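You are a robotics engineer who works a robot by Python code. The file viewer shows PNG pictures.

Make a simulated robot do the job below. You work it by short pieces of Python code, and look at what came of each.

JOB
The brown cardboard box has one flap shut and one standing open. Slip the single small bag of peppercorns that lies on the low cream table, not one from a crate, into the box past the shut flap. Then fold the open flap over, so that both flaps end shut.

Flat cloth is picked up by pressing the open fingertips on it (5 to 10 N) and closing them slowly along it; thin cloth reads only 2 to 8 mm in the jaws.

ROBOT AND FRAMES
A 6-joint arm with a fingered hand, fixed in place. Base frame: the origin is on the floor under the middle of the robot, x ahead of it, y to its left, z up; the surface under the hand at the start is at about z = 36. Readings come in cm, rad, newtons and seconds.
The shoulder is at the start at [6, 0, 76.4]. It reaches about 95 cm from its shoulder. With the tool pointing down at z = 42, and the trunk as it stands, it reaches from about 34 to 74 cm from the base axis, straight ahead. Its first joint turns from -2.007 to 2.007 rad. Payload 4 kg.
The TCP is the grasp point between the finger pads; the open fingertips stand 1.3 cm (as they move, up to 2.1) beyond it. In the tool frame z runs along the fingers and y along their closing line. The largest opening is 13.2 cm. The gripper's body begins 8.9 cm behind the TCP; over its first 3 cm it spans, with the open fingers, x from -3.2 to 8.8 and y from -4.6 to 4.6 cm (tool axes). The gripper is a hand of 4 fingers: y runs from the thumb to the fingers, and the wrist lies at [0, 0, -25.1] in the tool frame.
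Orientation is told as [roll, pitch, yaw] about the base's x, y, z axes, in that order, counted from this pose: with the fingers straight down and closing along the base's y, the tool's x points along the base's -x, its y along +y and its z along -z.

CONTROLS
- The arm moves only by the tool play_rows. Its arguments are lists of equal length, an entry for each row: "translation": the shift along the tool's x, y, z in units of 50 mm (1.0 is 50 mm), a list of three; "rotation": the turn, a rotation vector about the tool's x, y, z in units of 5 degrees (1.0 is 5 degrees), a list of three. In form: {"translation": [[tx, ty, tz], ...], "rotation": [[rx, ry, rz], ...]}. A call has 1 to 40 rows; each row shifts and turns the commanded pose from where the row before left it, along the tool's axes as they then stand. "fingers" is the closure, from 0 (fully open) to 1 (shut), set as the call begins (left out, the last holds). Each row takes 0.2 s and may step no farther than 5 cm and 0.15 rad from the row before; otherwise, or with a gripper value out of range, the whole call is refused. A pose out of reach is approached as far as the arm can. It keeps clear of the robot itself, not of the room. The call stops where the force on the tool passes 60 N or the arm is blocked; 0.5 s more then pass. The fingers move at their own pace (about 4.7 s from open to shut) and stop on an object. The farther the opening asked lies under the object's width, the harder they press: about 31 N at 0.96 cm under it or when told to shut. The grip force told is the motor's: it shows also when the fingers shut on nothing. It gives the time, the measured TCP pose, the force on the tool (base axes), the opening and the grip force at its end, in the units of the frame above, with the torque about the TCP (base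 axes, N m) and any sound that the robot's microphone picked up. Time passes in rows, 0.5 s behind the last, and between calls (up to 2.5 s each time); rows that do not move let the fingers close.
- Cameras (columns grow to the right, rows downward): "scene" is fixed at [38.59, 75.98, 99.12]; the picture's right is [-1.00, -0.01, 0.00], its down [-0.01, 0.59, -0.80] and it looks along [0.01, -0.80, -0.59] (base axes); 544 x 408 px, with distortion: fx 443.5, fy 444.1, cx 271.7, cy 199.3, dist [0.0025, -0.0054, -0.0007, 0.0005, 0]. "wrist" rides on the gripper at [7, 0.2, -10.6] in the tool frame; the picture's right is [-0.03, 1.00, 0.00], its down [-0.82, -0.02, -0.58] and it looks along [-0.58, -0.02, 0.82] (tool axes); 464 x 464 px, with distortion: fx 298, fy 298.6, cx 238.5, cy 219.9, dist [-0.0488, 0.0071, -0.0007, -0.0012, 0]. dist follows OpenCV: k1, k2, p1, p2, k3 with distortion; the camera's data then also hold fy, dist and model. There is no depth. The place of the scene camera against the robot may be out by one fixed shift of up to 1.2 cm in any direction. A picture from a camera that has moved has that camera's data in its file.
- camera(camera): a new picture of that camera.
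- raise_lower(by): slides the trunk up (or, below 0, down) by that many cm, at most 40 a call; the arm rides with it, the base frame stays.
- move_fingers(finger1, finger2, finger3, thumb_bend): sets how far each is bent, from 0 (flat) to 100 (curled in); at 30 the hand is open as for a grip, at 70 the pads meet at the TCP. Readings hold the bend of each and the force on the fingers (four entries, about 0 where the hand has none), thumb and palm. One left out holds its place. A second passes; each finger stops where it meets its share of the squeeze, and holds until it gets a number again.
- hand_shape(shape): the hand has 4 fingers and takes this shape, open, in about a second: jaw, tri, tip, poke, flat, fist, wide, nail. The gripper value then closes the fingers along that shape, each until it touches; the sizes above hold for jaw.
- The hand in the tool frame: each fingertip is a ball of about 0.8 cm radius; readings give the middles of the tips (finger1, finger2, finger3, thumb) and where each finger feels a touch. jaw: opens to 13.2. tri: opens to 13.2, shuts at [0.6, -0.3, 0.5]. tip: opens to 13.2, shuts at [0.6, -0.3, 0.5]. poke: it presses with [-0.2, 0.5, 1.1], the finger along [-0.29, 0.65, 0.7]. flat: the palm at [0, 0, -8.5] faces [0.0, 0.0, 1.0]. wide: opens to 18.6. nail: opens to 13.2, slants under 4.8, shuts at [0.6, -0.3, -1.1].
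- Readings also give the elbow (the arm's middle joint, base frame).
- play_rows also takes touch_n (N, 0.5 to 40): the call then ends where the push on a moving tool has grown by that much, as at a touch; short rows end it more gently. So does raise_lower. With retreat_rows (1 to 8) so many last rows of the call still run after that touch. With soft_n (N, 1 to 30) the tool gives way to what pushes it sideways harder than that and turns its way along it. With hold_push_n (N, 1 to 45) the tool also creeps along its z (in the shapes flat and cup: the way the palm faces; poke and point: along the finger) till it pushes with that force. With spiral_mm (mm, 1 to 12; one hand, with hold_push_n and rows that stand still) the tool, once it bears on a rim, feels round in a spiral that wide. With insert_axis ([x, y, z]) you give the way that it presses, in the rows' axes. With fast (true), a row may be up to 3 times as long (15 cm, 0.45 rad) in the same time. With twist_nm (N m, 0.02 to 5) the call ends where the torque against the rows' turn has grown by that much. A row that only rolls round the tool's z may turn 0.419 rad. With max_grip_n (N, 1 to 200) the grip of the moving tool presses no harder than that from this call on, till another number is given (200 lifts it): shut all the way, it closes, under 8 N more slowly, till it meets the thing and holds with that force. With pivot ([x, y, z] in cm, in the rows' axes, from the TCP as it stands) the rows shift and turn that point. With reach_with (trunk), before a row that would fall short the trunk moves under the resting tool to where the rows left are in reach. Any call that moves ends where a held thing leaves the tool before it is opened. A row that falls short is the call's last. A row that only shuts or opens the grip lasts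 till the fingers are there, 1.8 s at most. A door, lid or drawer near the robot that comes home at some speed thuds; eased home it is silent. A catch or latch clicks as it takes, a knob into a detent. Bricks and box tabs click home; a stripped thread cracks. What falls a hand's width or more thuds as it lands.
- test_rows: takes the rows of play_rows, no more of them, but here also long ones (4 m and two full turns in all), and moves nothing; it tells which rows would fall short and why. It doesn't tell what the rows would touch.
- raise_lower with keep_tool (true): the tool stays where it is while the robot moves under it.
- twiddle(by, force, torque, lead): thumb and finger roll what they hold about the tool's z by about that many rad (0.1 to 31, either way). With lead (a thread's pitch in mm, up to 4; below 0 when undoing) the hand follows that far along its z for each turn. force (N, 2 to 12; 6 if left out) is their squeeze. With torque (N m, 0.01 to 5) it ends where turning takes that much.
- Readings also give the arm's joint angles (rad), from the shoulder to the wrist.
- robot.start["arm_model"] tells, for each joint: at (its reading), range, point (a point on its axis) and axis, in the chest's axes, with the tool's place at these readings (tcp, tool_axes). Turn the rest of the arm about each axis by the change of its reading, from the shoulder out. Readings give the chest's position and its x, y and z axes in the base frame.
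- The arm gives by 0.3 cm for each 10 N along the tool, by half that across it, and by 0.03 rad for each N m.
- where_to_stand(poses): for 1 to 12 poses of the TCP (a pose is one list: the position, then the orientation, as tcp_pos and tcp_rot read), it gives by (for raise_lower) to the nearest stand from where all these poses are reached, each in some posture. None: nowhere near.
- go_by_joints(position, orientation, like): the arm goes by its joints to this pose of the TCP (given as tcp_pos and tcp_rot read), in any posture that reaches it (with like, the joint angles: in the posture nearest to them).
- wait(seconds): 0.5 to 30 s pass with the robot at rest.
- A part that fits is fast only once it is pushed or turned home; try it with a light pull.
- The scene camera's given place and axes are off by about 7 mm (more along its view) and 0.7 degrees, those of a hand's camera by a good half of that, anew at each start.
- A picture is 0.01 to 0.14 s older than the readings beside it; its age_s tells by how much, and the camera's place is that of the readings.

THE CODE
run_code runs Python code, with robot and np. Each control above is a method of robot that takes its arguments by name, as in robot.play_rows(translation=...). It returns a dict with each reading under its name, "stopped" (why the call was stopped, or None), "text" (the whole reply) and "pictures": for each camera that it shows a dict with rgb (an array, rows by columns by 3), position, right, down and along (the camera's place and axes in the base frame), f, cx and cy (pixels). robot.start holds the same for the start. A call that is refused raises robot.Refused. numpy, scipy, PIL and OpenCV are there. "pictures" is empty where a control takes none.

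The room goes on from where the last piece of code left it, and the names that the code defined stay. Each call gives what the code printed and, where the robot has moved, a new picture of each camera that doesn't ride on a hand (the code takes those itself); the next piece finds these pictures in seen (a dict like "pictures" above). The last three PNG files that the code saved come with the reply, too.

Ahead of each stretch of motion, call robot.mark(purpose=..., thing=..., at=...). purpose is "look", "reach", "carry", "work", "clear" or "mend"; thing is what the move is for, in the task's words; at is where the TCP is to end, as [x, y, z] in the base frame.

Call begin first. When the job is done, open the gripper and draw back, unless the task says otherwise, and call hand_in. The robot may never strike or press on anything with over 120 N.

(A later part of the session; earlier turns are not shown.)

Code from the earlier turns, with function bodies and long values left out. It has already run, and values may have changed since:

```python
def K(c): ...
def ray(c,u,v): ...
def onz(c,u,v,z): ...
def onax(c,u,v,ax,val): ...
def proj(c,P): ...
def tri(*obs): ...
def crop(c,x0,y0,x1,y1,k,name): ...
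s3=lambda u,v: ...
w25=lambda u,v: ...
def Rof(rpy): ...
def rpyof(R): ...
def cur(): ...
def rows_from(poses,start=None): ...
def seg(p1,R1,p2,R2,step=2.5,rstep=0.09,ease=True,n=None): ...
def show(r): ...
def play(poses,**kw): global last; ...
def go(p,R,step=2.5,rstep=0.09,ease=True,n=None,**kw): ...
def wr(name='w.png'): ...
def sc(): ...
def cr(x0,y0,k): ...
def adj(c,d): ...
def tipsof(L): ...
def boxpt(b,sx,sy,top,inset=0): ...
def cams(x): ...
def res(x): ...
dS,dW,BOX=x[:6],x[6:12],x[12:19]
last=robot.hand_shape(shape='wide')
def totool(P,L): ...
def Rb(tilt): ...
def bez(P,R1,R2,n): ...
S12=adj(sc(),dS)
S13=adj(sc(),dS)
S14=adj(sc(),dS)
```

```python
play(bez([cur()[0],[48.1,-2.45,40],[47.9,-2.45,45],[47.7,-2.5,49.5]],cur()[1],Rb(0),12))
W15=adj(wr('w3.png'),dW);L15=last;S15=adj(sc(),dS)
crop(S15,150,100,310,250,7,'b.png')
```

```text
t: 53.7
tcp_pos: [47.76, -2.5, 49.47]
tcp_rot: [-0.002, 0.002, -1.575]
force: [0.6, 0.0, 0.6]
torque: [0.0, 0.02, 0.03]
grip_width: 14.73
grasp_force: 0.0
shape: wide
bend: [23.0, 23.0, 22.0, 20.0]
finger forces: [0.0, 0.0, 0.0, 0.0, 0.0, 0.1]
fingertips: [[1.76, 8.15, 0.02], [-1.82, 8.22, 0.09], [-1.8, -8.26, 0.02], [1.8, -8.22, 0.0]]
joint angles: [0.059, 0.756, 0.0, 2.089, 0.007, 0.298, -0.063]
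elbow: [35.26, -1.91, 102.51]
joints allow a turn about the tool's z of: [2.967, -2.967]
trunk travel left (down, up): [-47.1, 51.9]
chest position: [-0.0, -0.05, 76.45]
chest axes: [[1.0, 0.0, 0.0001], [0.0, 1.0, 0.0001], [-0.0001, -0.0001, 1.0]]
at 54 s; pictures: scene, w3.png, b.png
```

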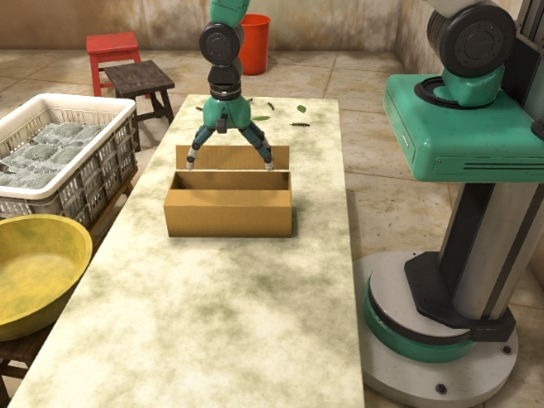

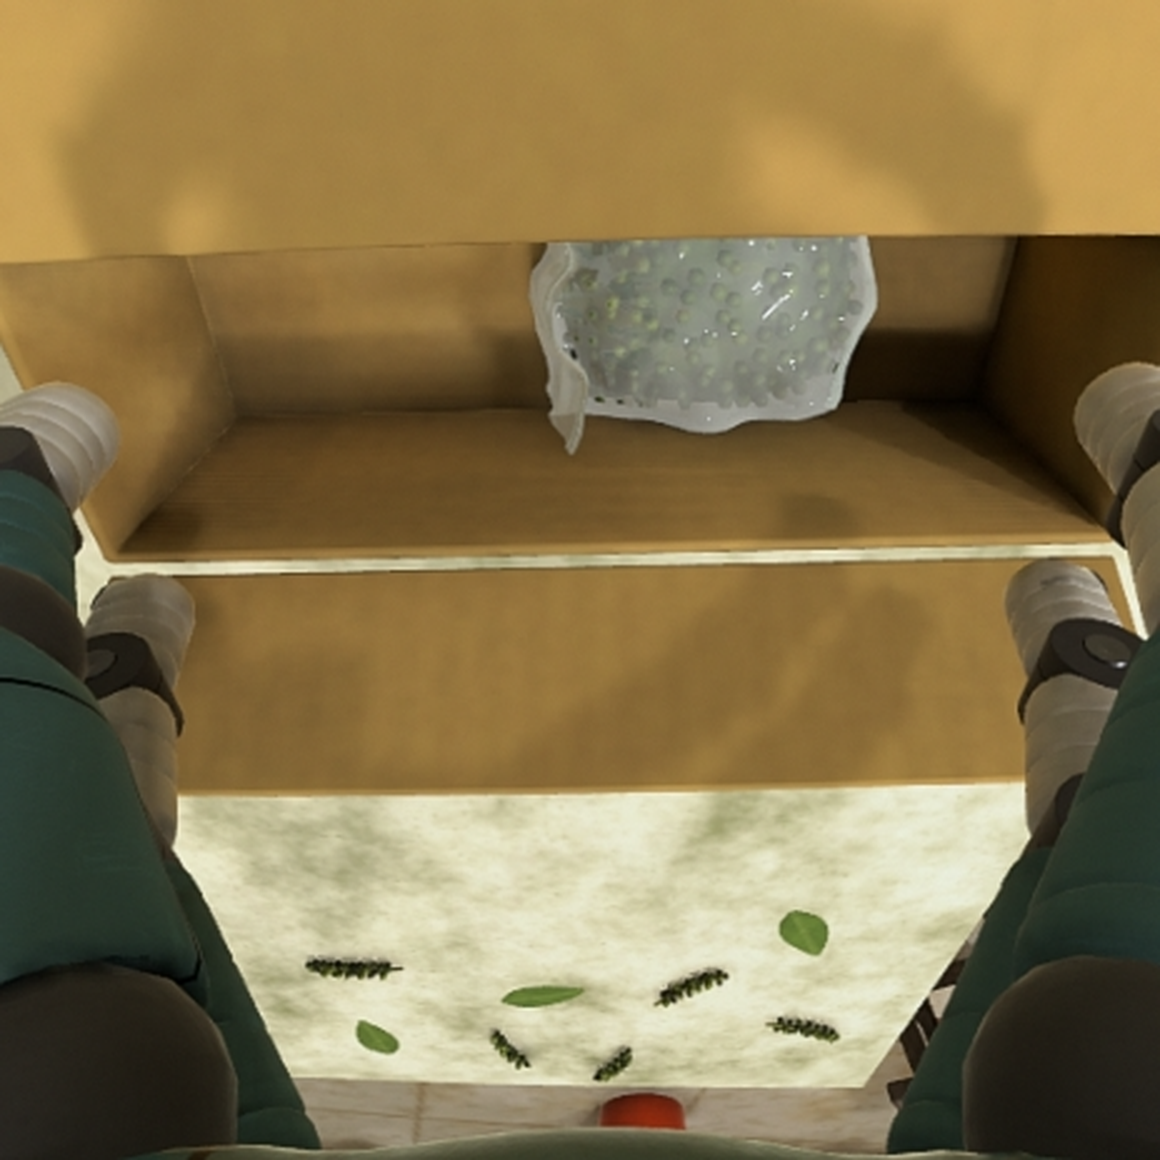

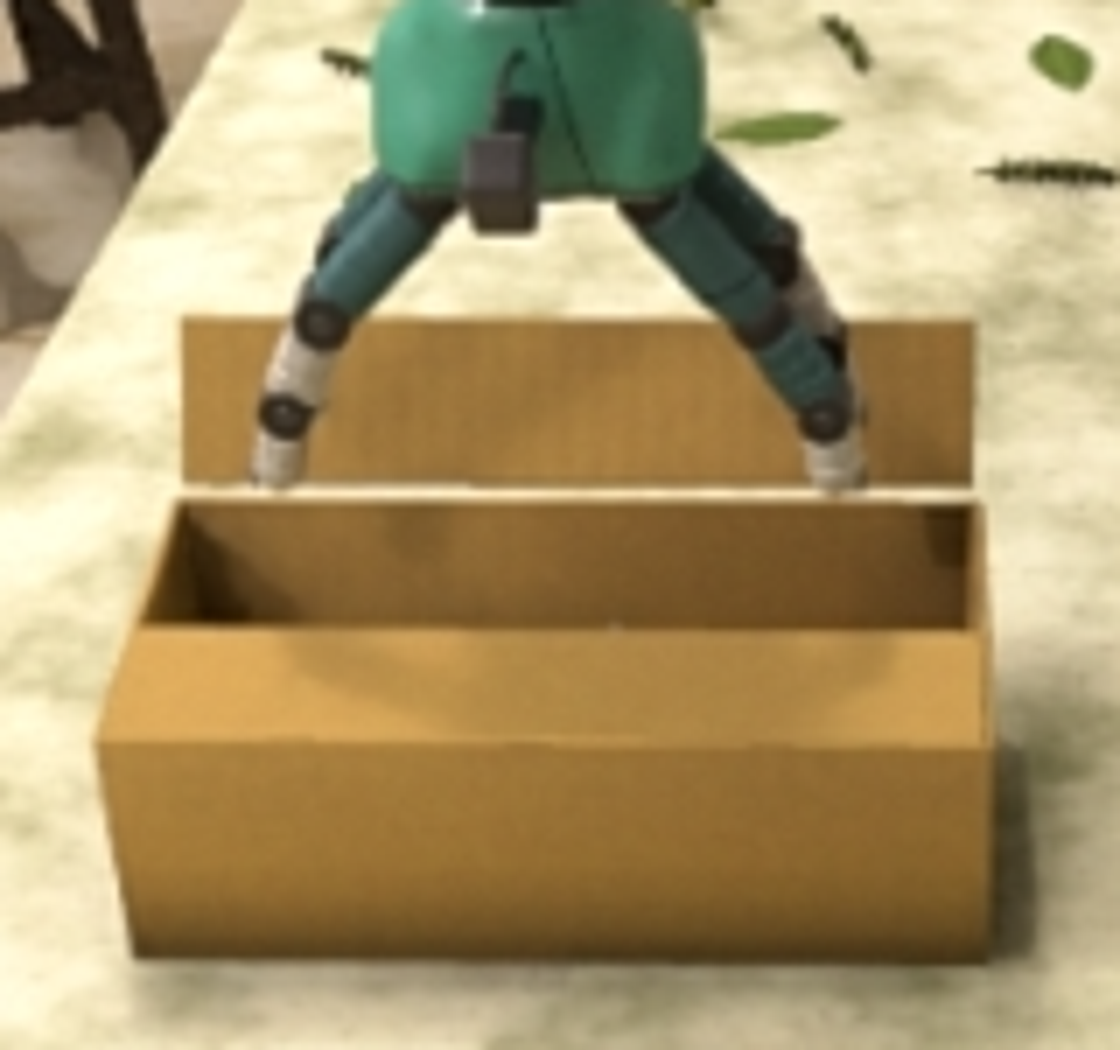

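```python
print('tip',onz(W15,*w25(200,796),49.42),onz(W15,*w25(1000,784),49.42),'wall out',onz(W15,*w25(200,561),44.5),onz(W15,*w25(1000,545),44.5))
TILT=7
lead=np.array([1.8,0,0.02])
def tcp_for(y,z,tilt=TILT): return np.array([47.7,y,z])-Rb(tilt)@lead
end=tcp_for(-11.7,47.7)
p,R=cur()
path=bez([p,[47.7,-3.5,54],[47.7,-15,56],end],R,Rb(TILT),14)
tipyz=np.array([-9.55,49.5])
cl=min(np.linalg.norm((q+Rq@np.array([sx*1.8,0,-h]))[1:]-tipyz)-0.9 for q,Rq in bez([p,[47.7,-3.5,54],[47.7,-15,56],end],R,Rb(TILT),60) for sx in(-1,1) for h in np.arange(0,5,.5))
print('clearance',cl,end)
if cl>0.8:
    robot.mark(purpose='reach',thing='open flap',at=end.tolist())
    play(path)
    W16=adj(wr('w3.png'),dW);L16=last;S16=adj(sc(),dS)
    crop(S16,150,100,310,250,7,'b.png')
```

```text
tip [38.49 -9.58 49.42] [56.64 -9.68 49.42] wall out [37.39 -6.52 44.5 ] [57.9  -6.56 44.5 ]
clearance 1.0148230384156096 [ 47.69 -13.48  47.94]
t: 57.0
tcp_pos: [47.55, -13.28, 47.99]
tcp_rot: [-0.004, -0.122, -1.579]
force: [0.0, -0.1, -0.1]
torque: [-0.02, 0.0, -0.01]
grip_width: 14.73
grasp_force: 0.1
shape: wide
bend: [23.0, 23.0, 22.0, 20.0]
finger forces: [0.0, 0.0, 0.1, 0.1, 0.0, 0.1]
fingertips: [[1.76, 8.15, 0.02], [-1.82, 8.22, 0.09], [-1.8, -8.26, 0.02], [1.8, -8.22, 0.0]]
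joint angles: [0.243, 0.808, 0.0, 2.046, -0.431, 0.29, 0.178]
elbow: [35.7, -7.56, 100.39]
joints allow a turn about the tool's z of: [2.793, -3.142]
trunk travel left (down, up): [-47.1, 51.9]
chest position: [0.01, -0.05, 76.45]
chest axes: [[1.0, 0.0, 0.0], [0.0, 1.0, 0.0001], [0.0, -0.0001, 1.0]]
at 57 s; pictures: scene, w3.png, b.png
```

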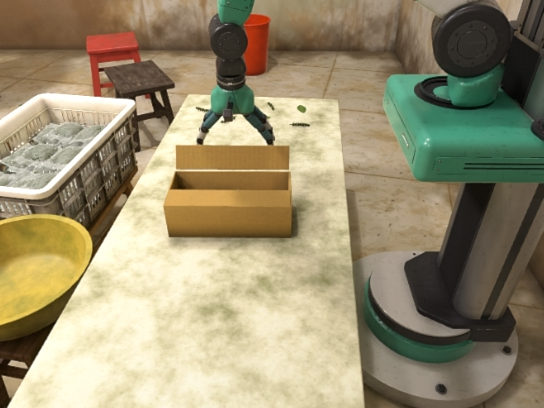

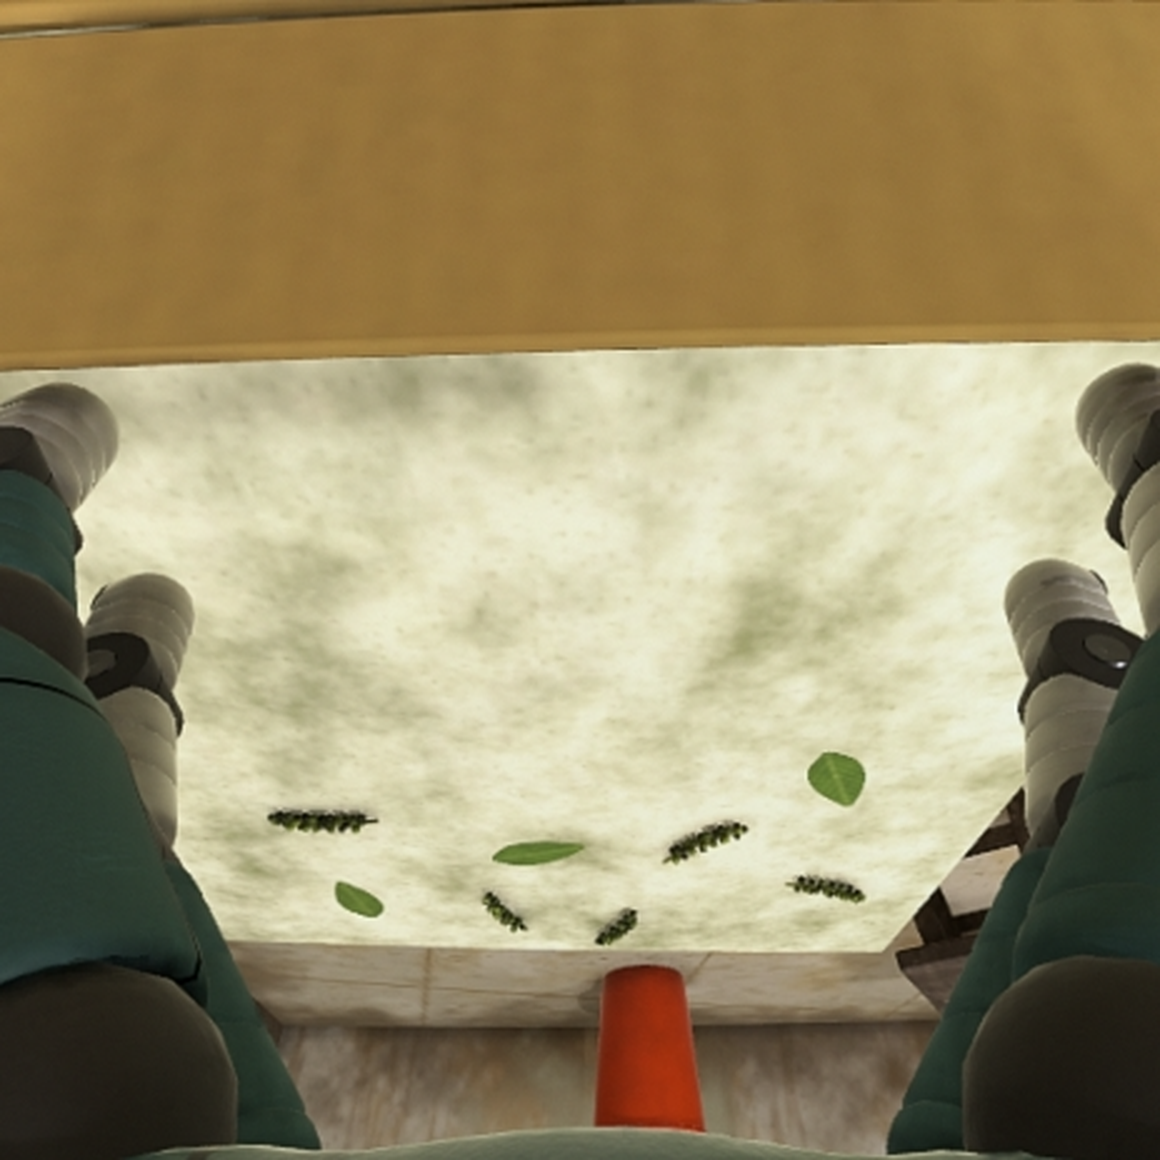

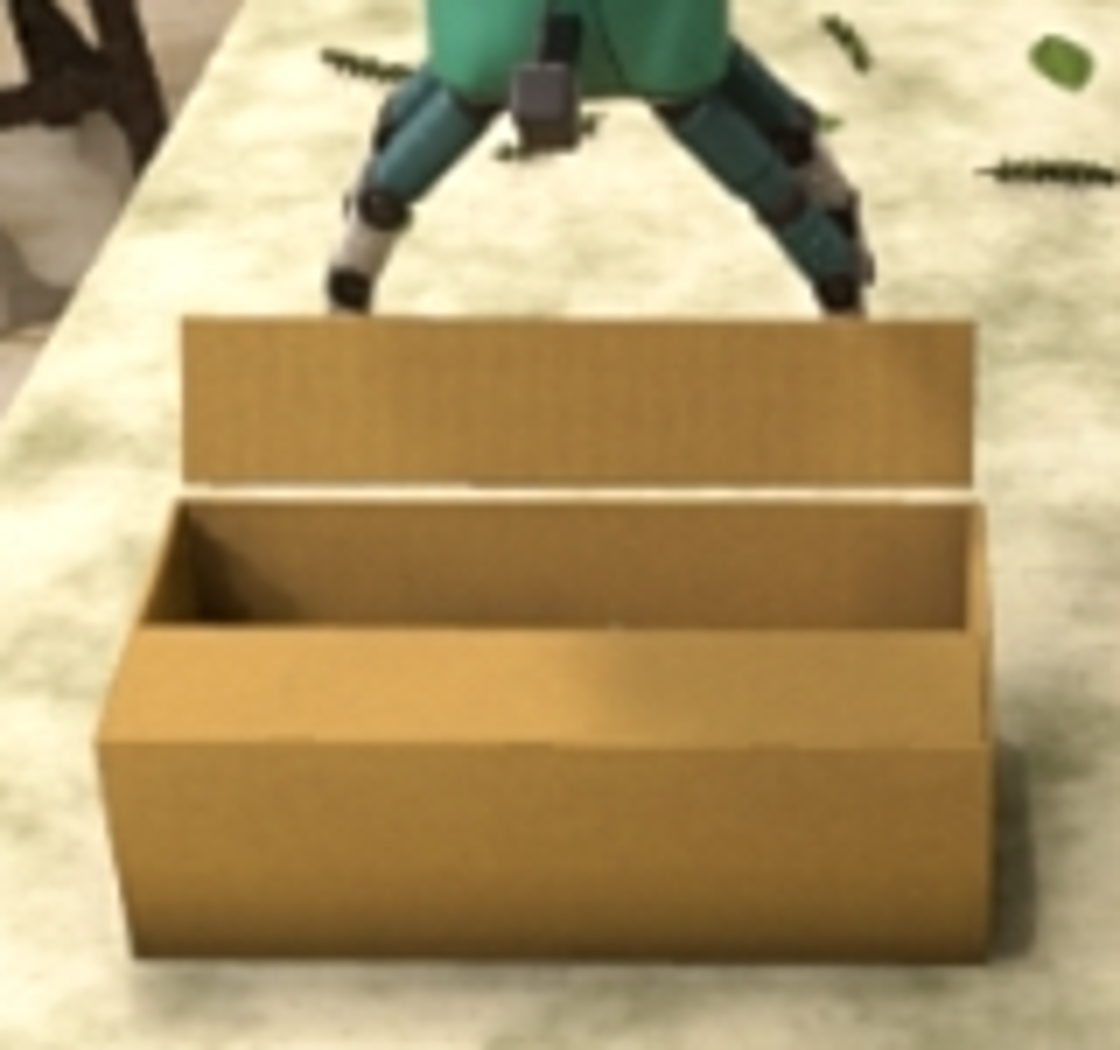

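```python
H=np.array([-6.5,44.75])
def ball(phi,r):
    a=np.radians(phi);return H+r*np.array([np.cos(a),np.sin(a)])+0.95*np.array([-np.sin(a),np.cos(a)])
pts=[(-11.1,47.7)]
for phi in (123,117,111,105,99,93,87):
    a=np.radians(phi);pts.append(tuple(H+5.55*np.array([np.cos(a),np.sin(a)])+np.array([-1.15,-1.55])))
for phi in (80,73,66): pts.append(tuple(ball(phi,3.9)))
print(np.array(pts))
robot.mark(purpose='work',thing='open flap',at=tcp_for(*ball(0,4.0)).tolist())
play([(tcp_for(*q),Rb(TILT)) for q in pts],touch_n=6)
W17=adj(wr('w3.png'),dW);L17=last;S17=adj(sc(),dS)
crop(S17,150,100,310,250,7,'b.png')
```

```text
[[-11.1   47.7 ]
 [-10.67  47.85]
 [-10.17  48.15]
 [ -9.64  48.38]
 [ -9.09  48.56]
 [ -8.52  48.68]
 [ -7.94  48.74]
 [ -7.36  48.74]
 [ -6.76  48.76]
 [ -6.27  48.76]
 [ -5.78  48.7 ]]
t: 59.8
tcp_pos: [47.8, -7.71, 48.92]
tcp_rot: [0.008, -0.121, -1.58]
force: [0.4, 0.7, 0.0]
torque: [-0.01, 0.03, -0.03]
grip_width: 14.73
grasp_force: 0.1
shape: wide
bend: [23.0, 23.0, 22.0, 20.0]
finger forces: [0.0, 0.0, 0.0, 0.0, 0.0, 0.0]
fingertips: [[1.76, 8.15, 0.02], [-1.82, 8.22, 0.09], [-1.8, -8.26, 0.02], [1.8, -8.22, 0.0]]
joint angles: [0.112, 0.775, 0.0, 2.08, -0.433, 0.291, 0.312]
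elbow: [35.87, -3.08, 101.62]
joints allow a turn about the tool's z of: [2.618, -3.316]
trunk travel left (down, up): [-47.1, 51.9]
chest position: [0.01, -0.05, 76.44]
chest axes: [[1.0, 0.0, -0.0001], [0.0, 1.0, 0.0], [0.0001, 0.0, 1.0]]
at 60 s; pictures: scene, w3.png, b.png
```

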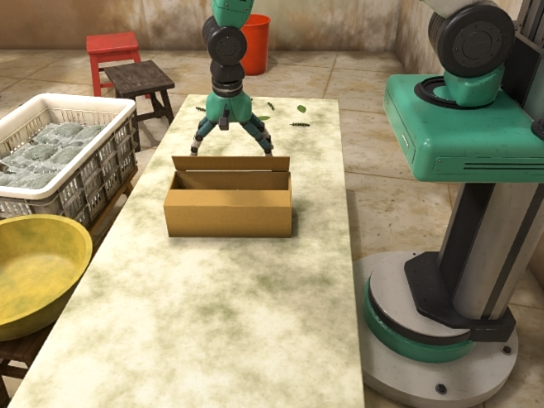

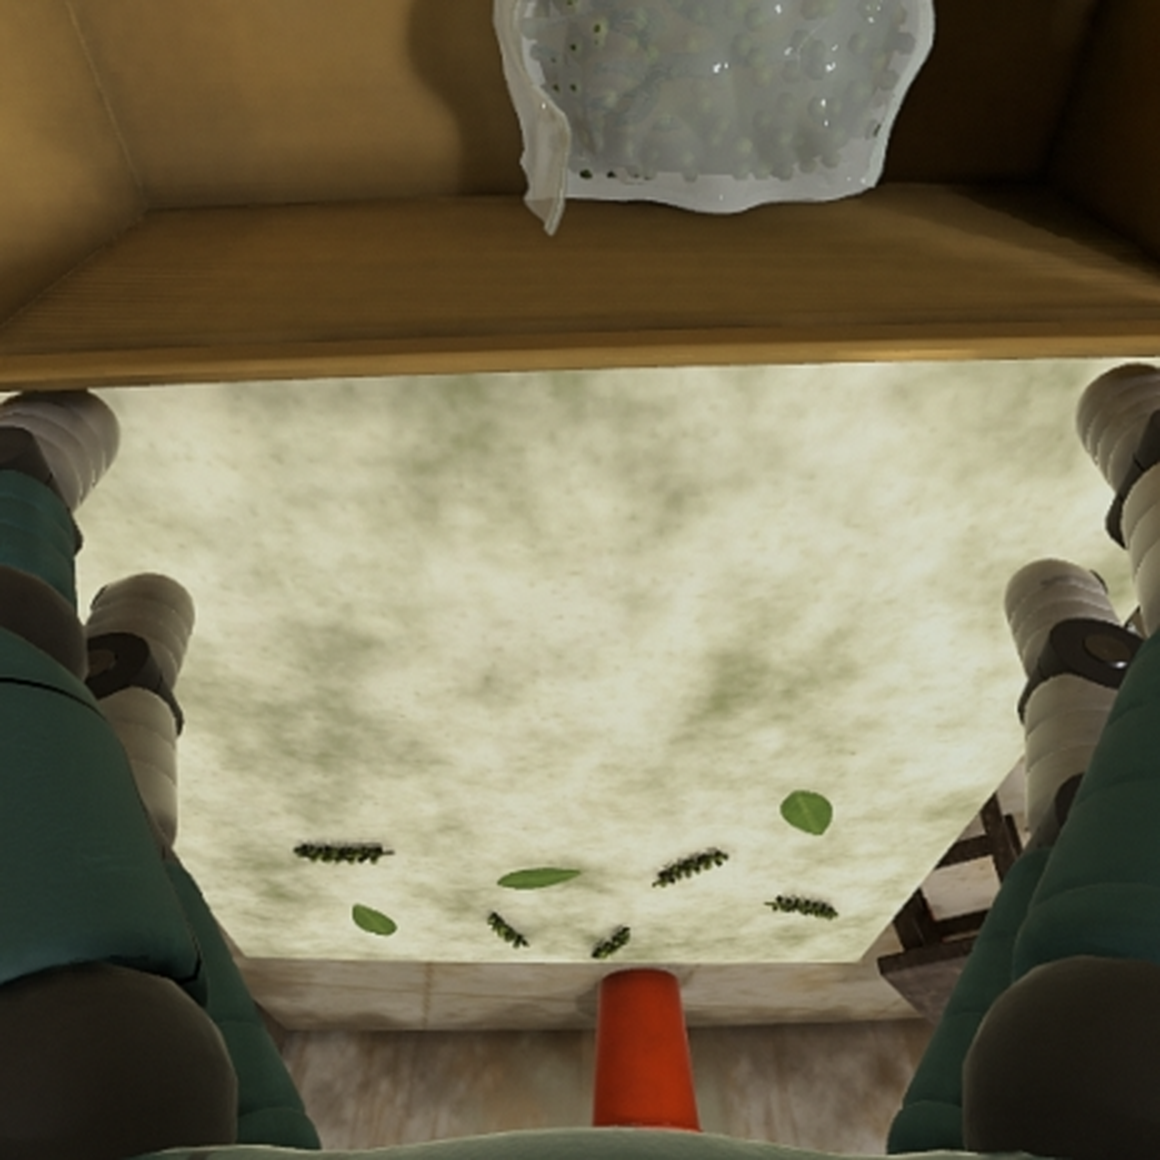

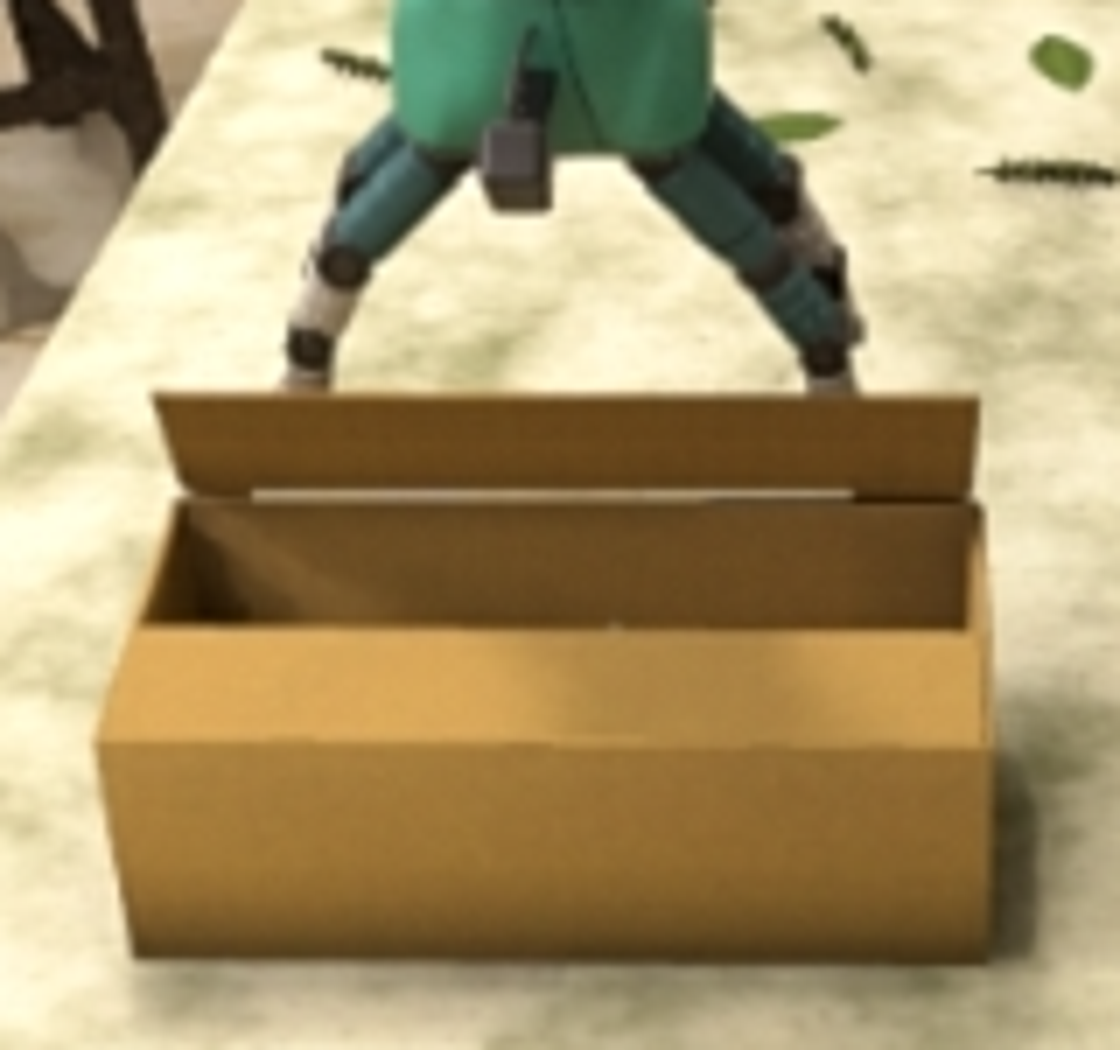

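```python
pts=[ball(phi,3.95) for phi in (59,52,45,38,31,25,19,14,10,7,4,2,0,-2,-4)]
play([(tcp_for(*q),Rb(TILT)) for q in pts],touch_n=2.0)
print(tipsof(last))
W18=adj(wr('w3.png'),dW);L18=last;S18=adj(sc(),dS)
crop(S18,150,100,310,250,7,'b.png')
```

```text
t: 63.2
tcp_pos: [47.64, -4.26, 45.67]
tcp_rot: [-0.001, -0.122, -1.579]
force: [-0.7, -0.4, -1.5]
torque: [0.0, 0.02, -0.04]
grip_width: 14.73
grasp_force: 0.2
shape: wide
bend: [23.0, 23.0, 22.0, 20.0]
finger forces: [0.0, 0.1, 0.0, 0.1, 0.0, 0.0]
fingertips: [[1.76, 8.15, 0.02], [-1.82, 8.22, 0.09], [-1.8, -8.26, 0.02], [1.8, -8.22, 0.0]]
joint angles: [0.03, 0.853, 0.0, 2.079, -0.532, 0.243, 0.497]
elbow: [37.58, -1.28, 99.49]
joints allow a turn about the tool's z of: [2.443, -3.491]
trunk travel left (down, up): [-47.1, 51.9]
chest position: [0.01, -0.05, 76.45]
chest axes: [[1.0, 0.0, 0.0], [0.0, 1.0, 0.0], [0.0, 0.0, 1.0]]
heard: thud
[[55.8  -2.58 45.43]
 [55.84 -6.15 45.79]
 [39.37 -5.98 45.88]
 [39.43 -2.41 45.46]]
at 63 s; pictures: scene, w3.png, b.png
```

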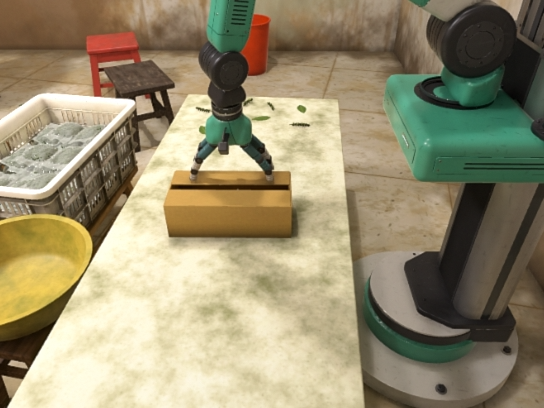

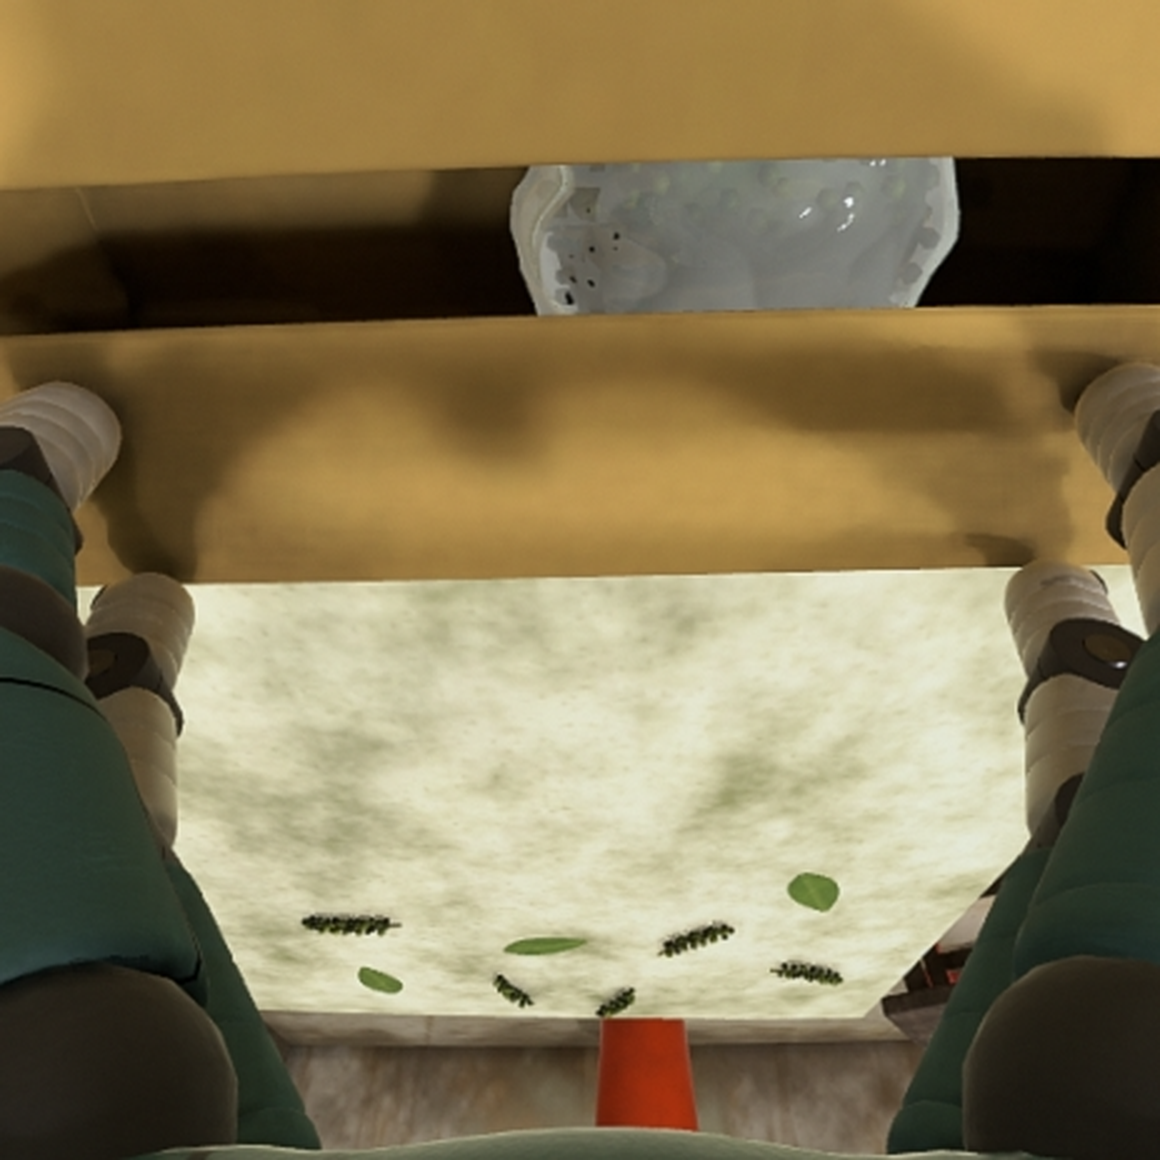

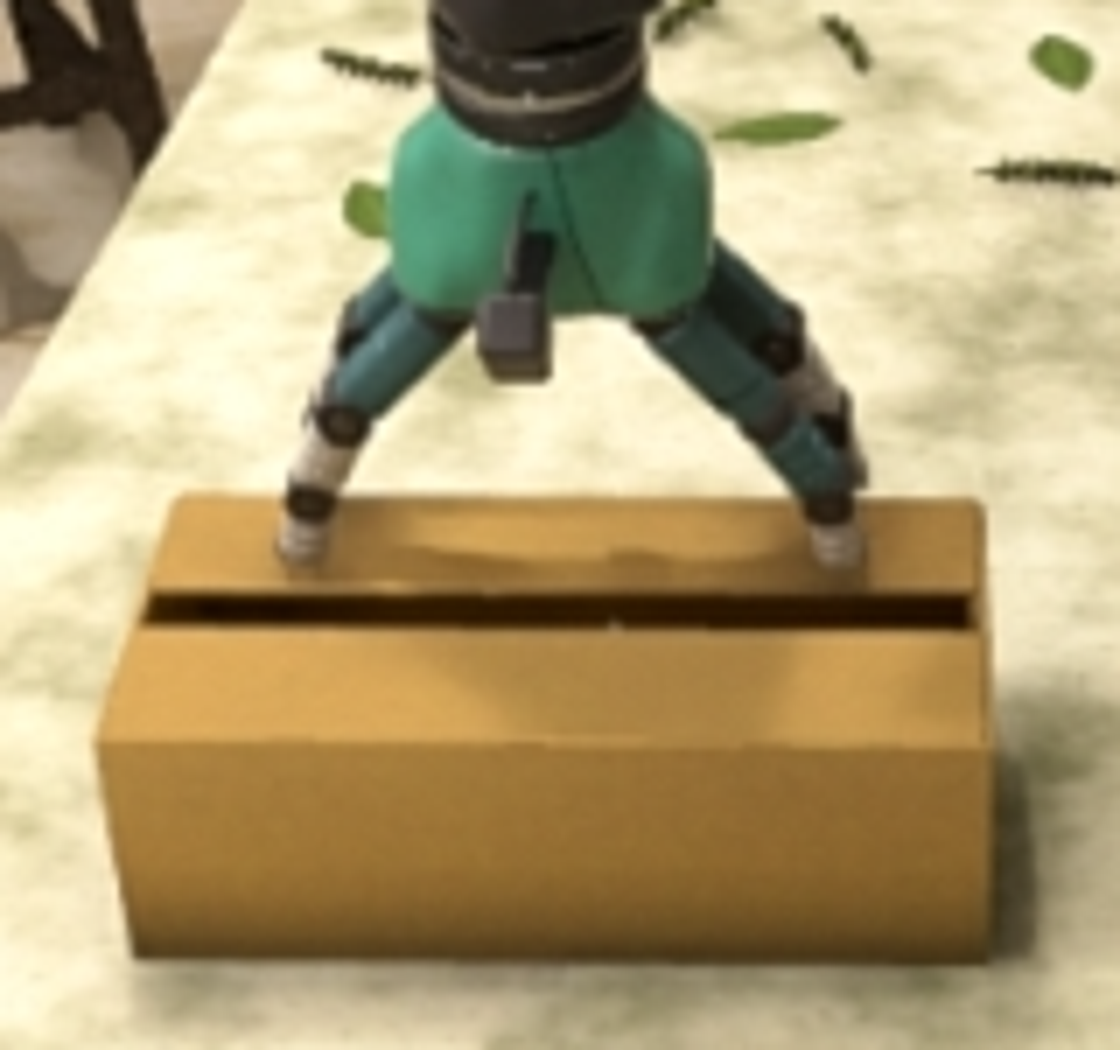

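```python
robot.mark(purpose='clear',thing='brown cardboard box',at=[47,-5,63])
go([47,-5,63],Rb(0),step=2.0)
W19=adj(wr('w3.png'),dW);L19=last;S19=adj(sc(),dS)
crop(S19,150,130,310,250,8,'b.png')
c=cr(150,100,7)
for z in (44.4,44.6,44.8):
    print(z,'folded edge',onz(W18,*w25(580,315),z),onz(S18,*c(560,594),z),'other',onz(W18,*w25(580,164),z),onz(S18,*c(560,628),z))
```

```text
t: 65.4
tcp_pos: [47.03, -4.82, 63.2]
tcp_rot: [-0.003, -0.006, -1.574]
force: [-0.5, -0.6, 0.0]
torque: [-0.03, -0.01, 0.03]
grip_width: 14.73
grasp_force: 0.1
shape: wide
bend: [23.0, 23.0, 22.0, 20.0]
finger forces: [0.1, 0.0, 0.0, 0.0, 0.0, 0.0]
fingertips: [[1.76, 8.15, 0.02], [-1.82, 8.22, 0.09], [-1.8, -8.26, 0.02], [1.8, -8.22, 0.0]]
joint angles: [0.117, 0.45, 0.0, 2.044, -0.009, 0.651, -0.108]
elbow: [26.04, -2.36, 109.87]
joints allow a turn about the tool's z of: [3.142, -2.793]
trunk travel left (down, up): [-47.1, 51.9]
chest position: [0.01, -0.05, 76.44]
chest axes: [[1.0, 0.0, 0.0001], [0.0, 1.0, 0.0], [-0.0001, 0.0, 1.0]]
44.4 folded edge [47.55 -1.24 44.4 ] [47.95 -1.59 44.4 ] other [47.64  0.9  44.4 ] [47.79  0.21 44.4 ]
44.6 folded edge [47.56 -1.15 44.6 ] [47.91 -1.3  44.6 ] other [47.64  0.95 44.6 ] [47.76  0.5  44.6 ]
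44.8 folded edge [47.56 -1.06 44.8 ] [47.88 -1.01 44.8 ] other [47.65  1.   44.8 ] [47.72  0.78 44.8 ]
at 65 s; pictures: scene, w3.png, b.png
```

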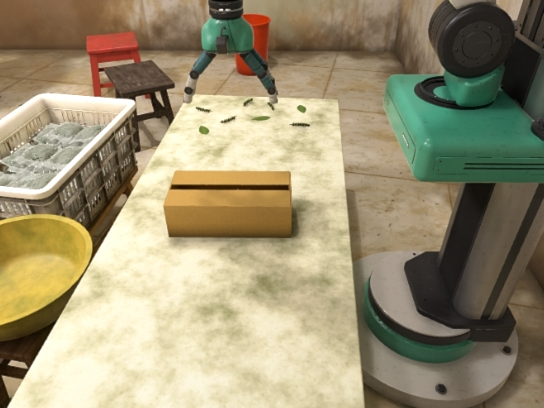

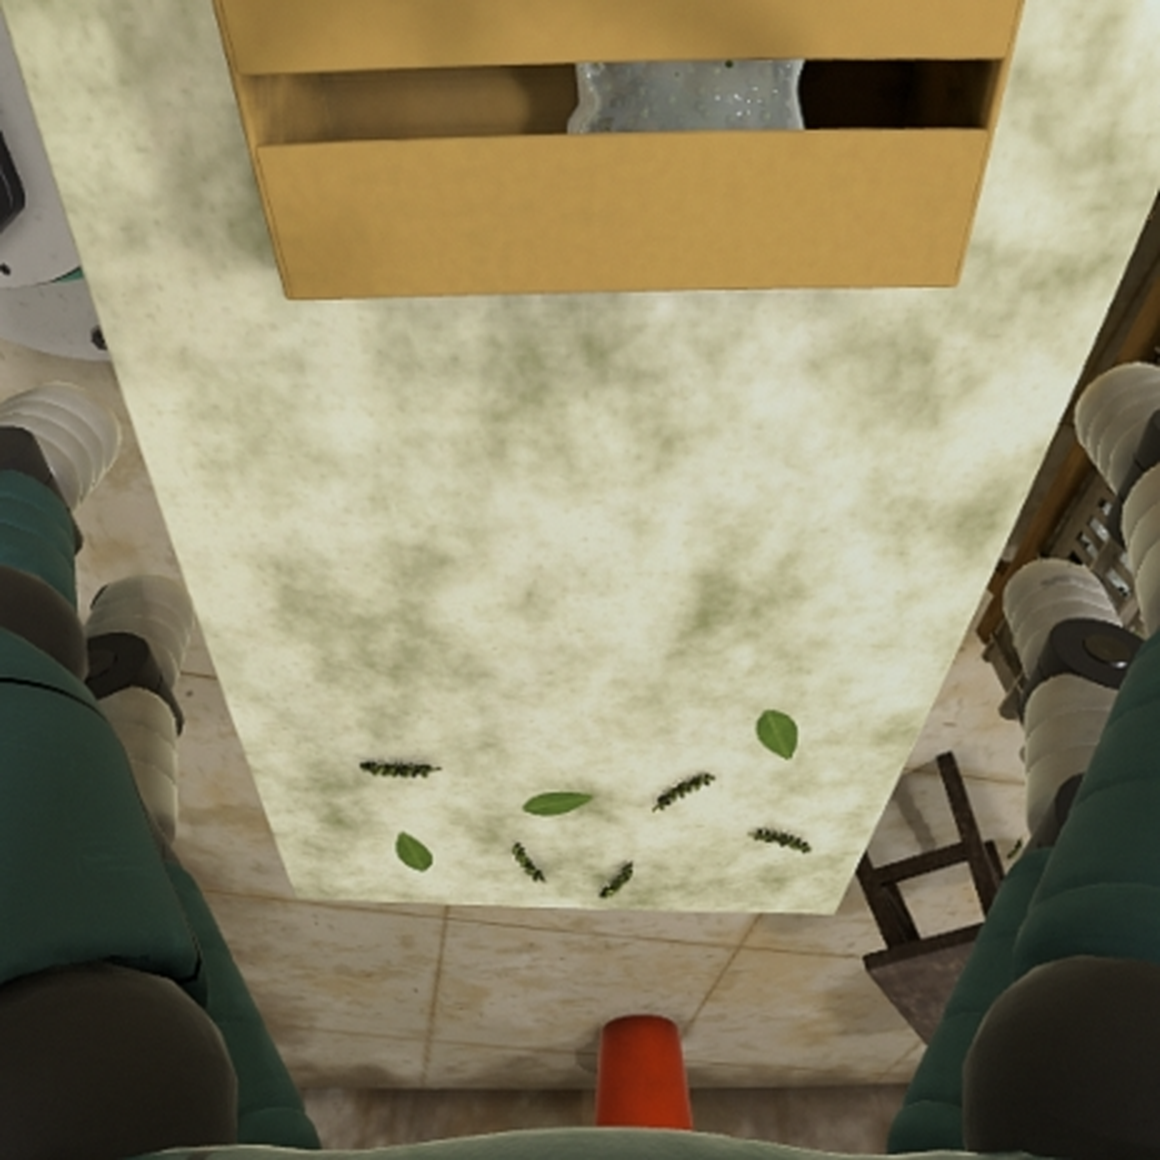

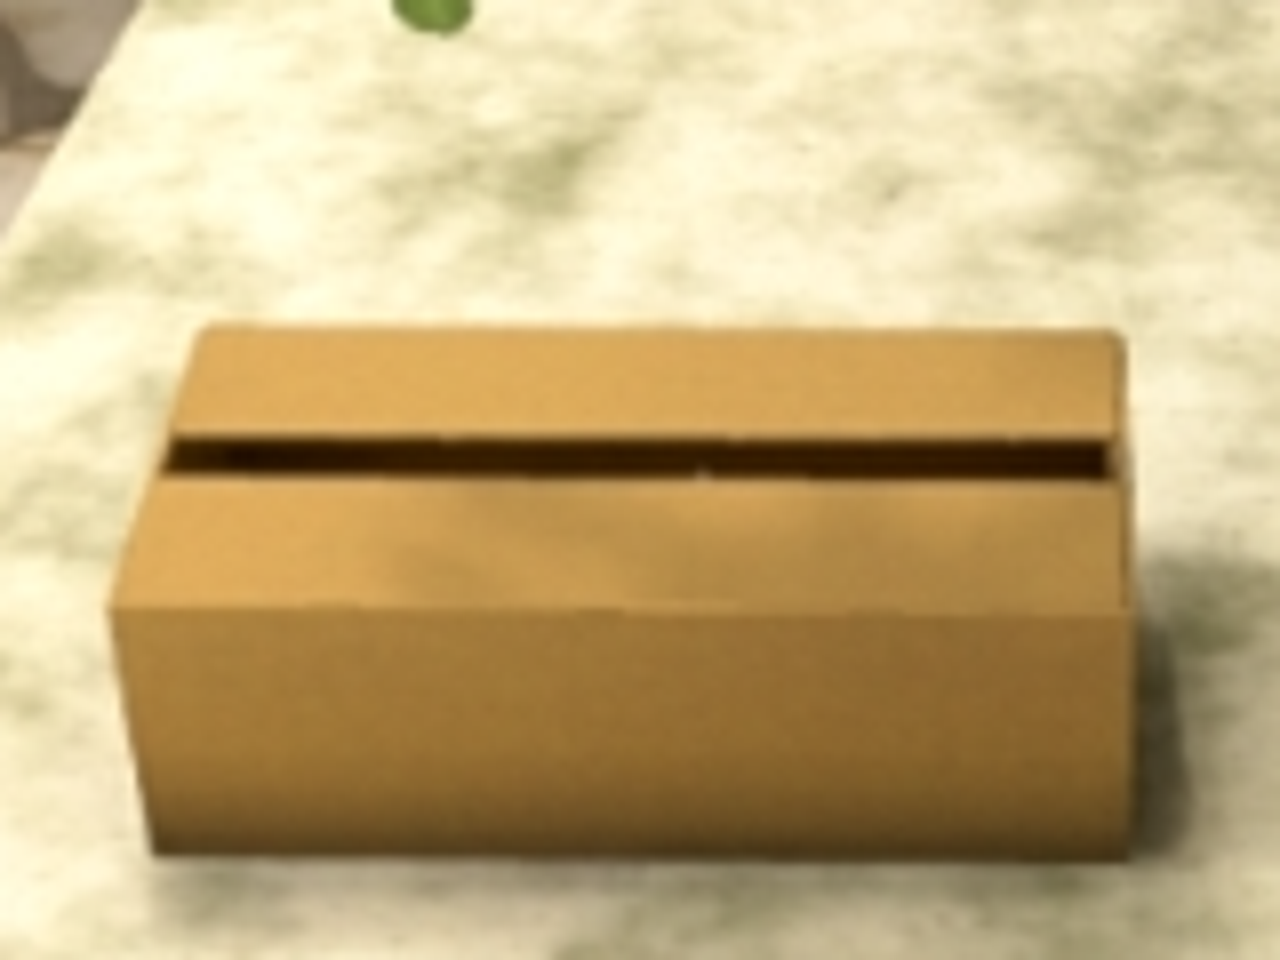

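Request:
hand_in()

```text
Handed in.
```

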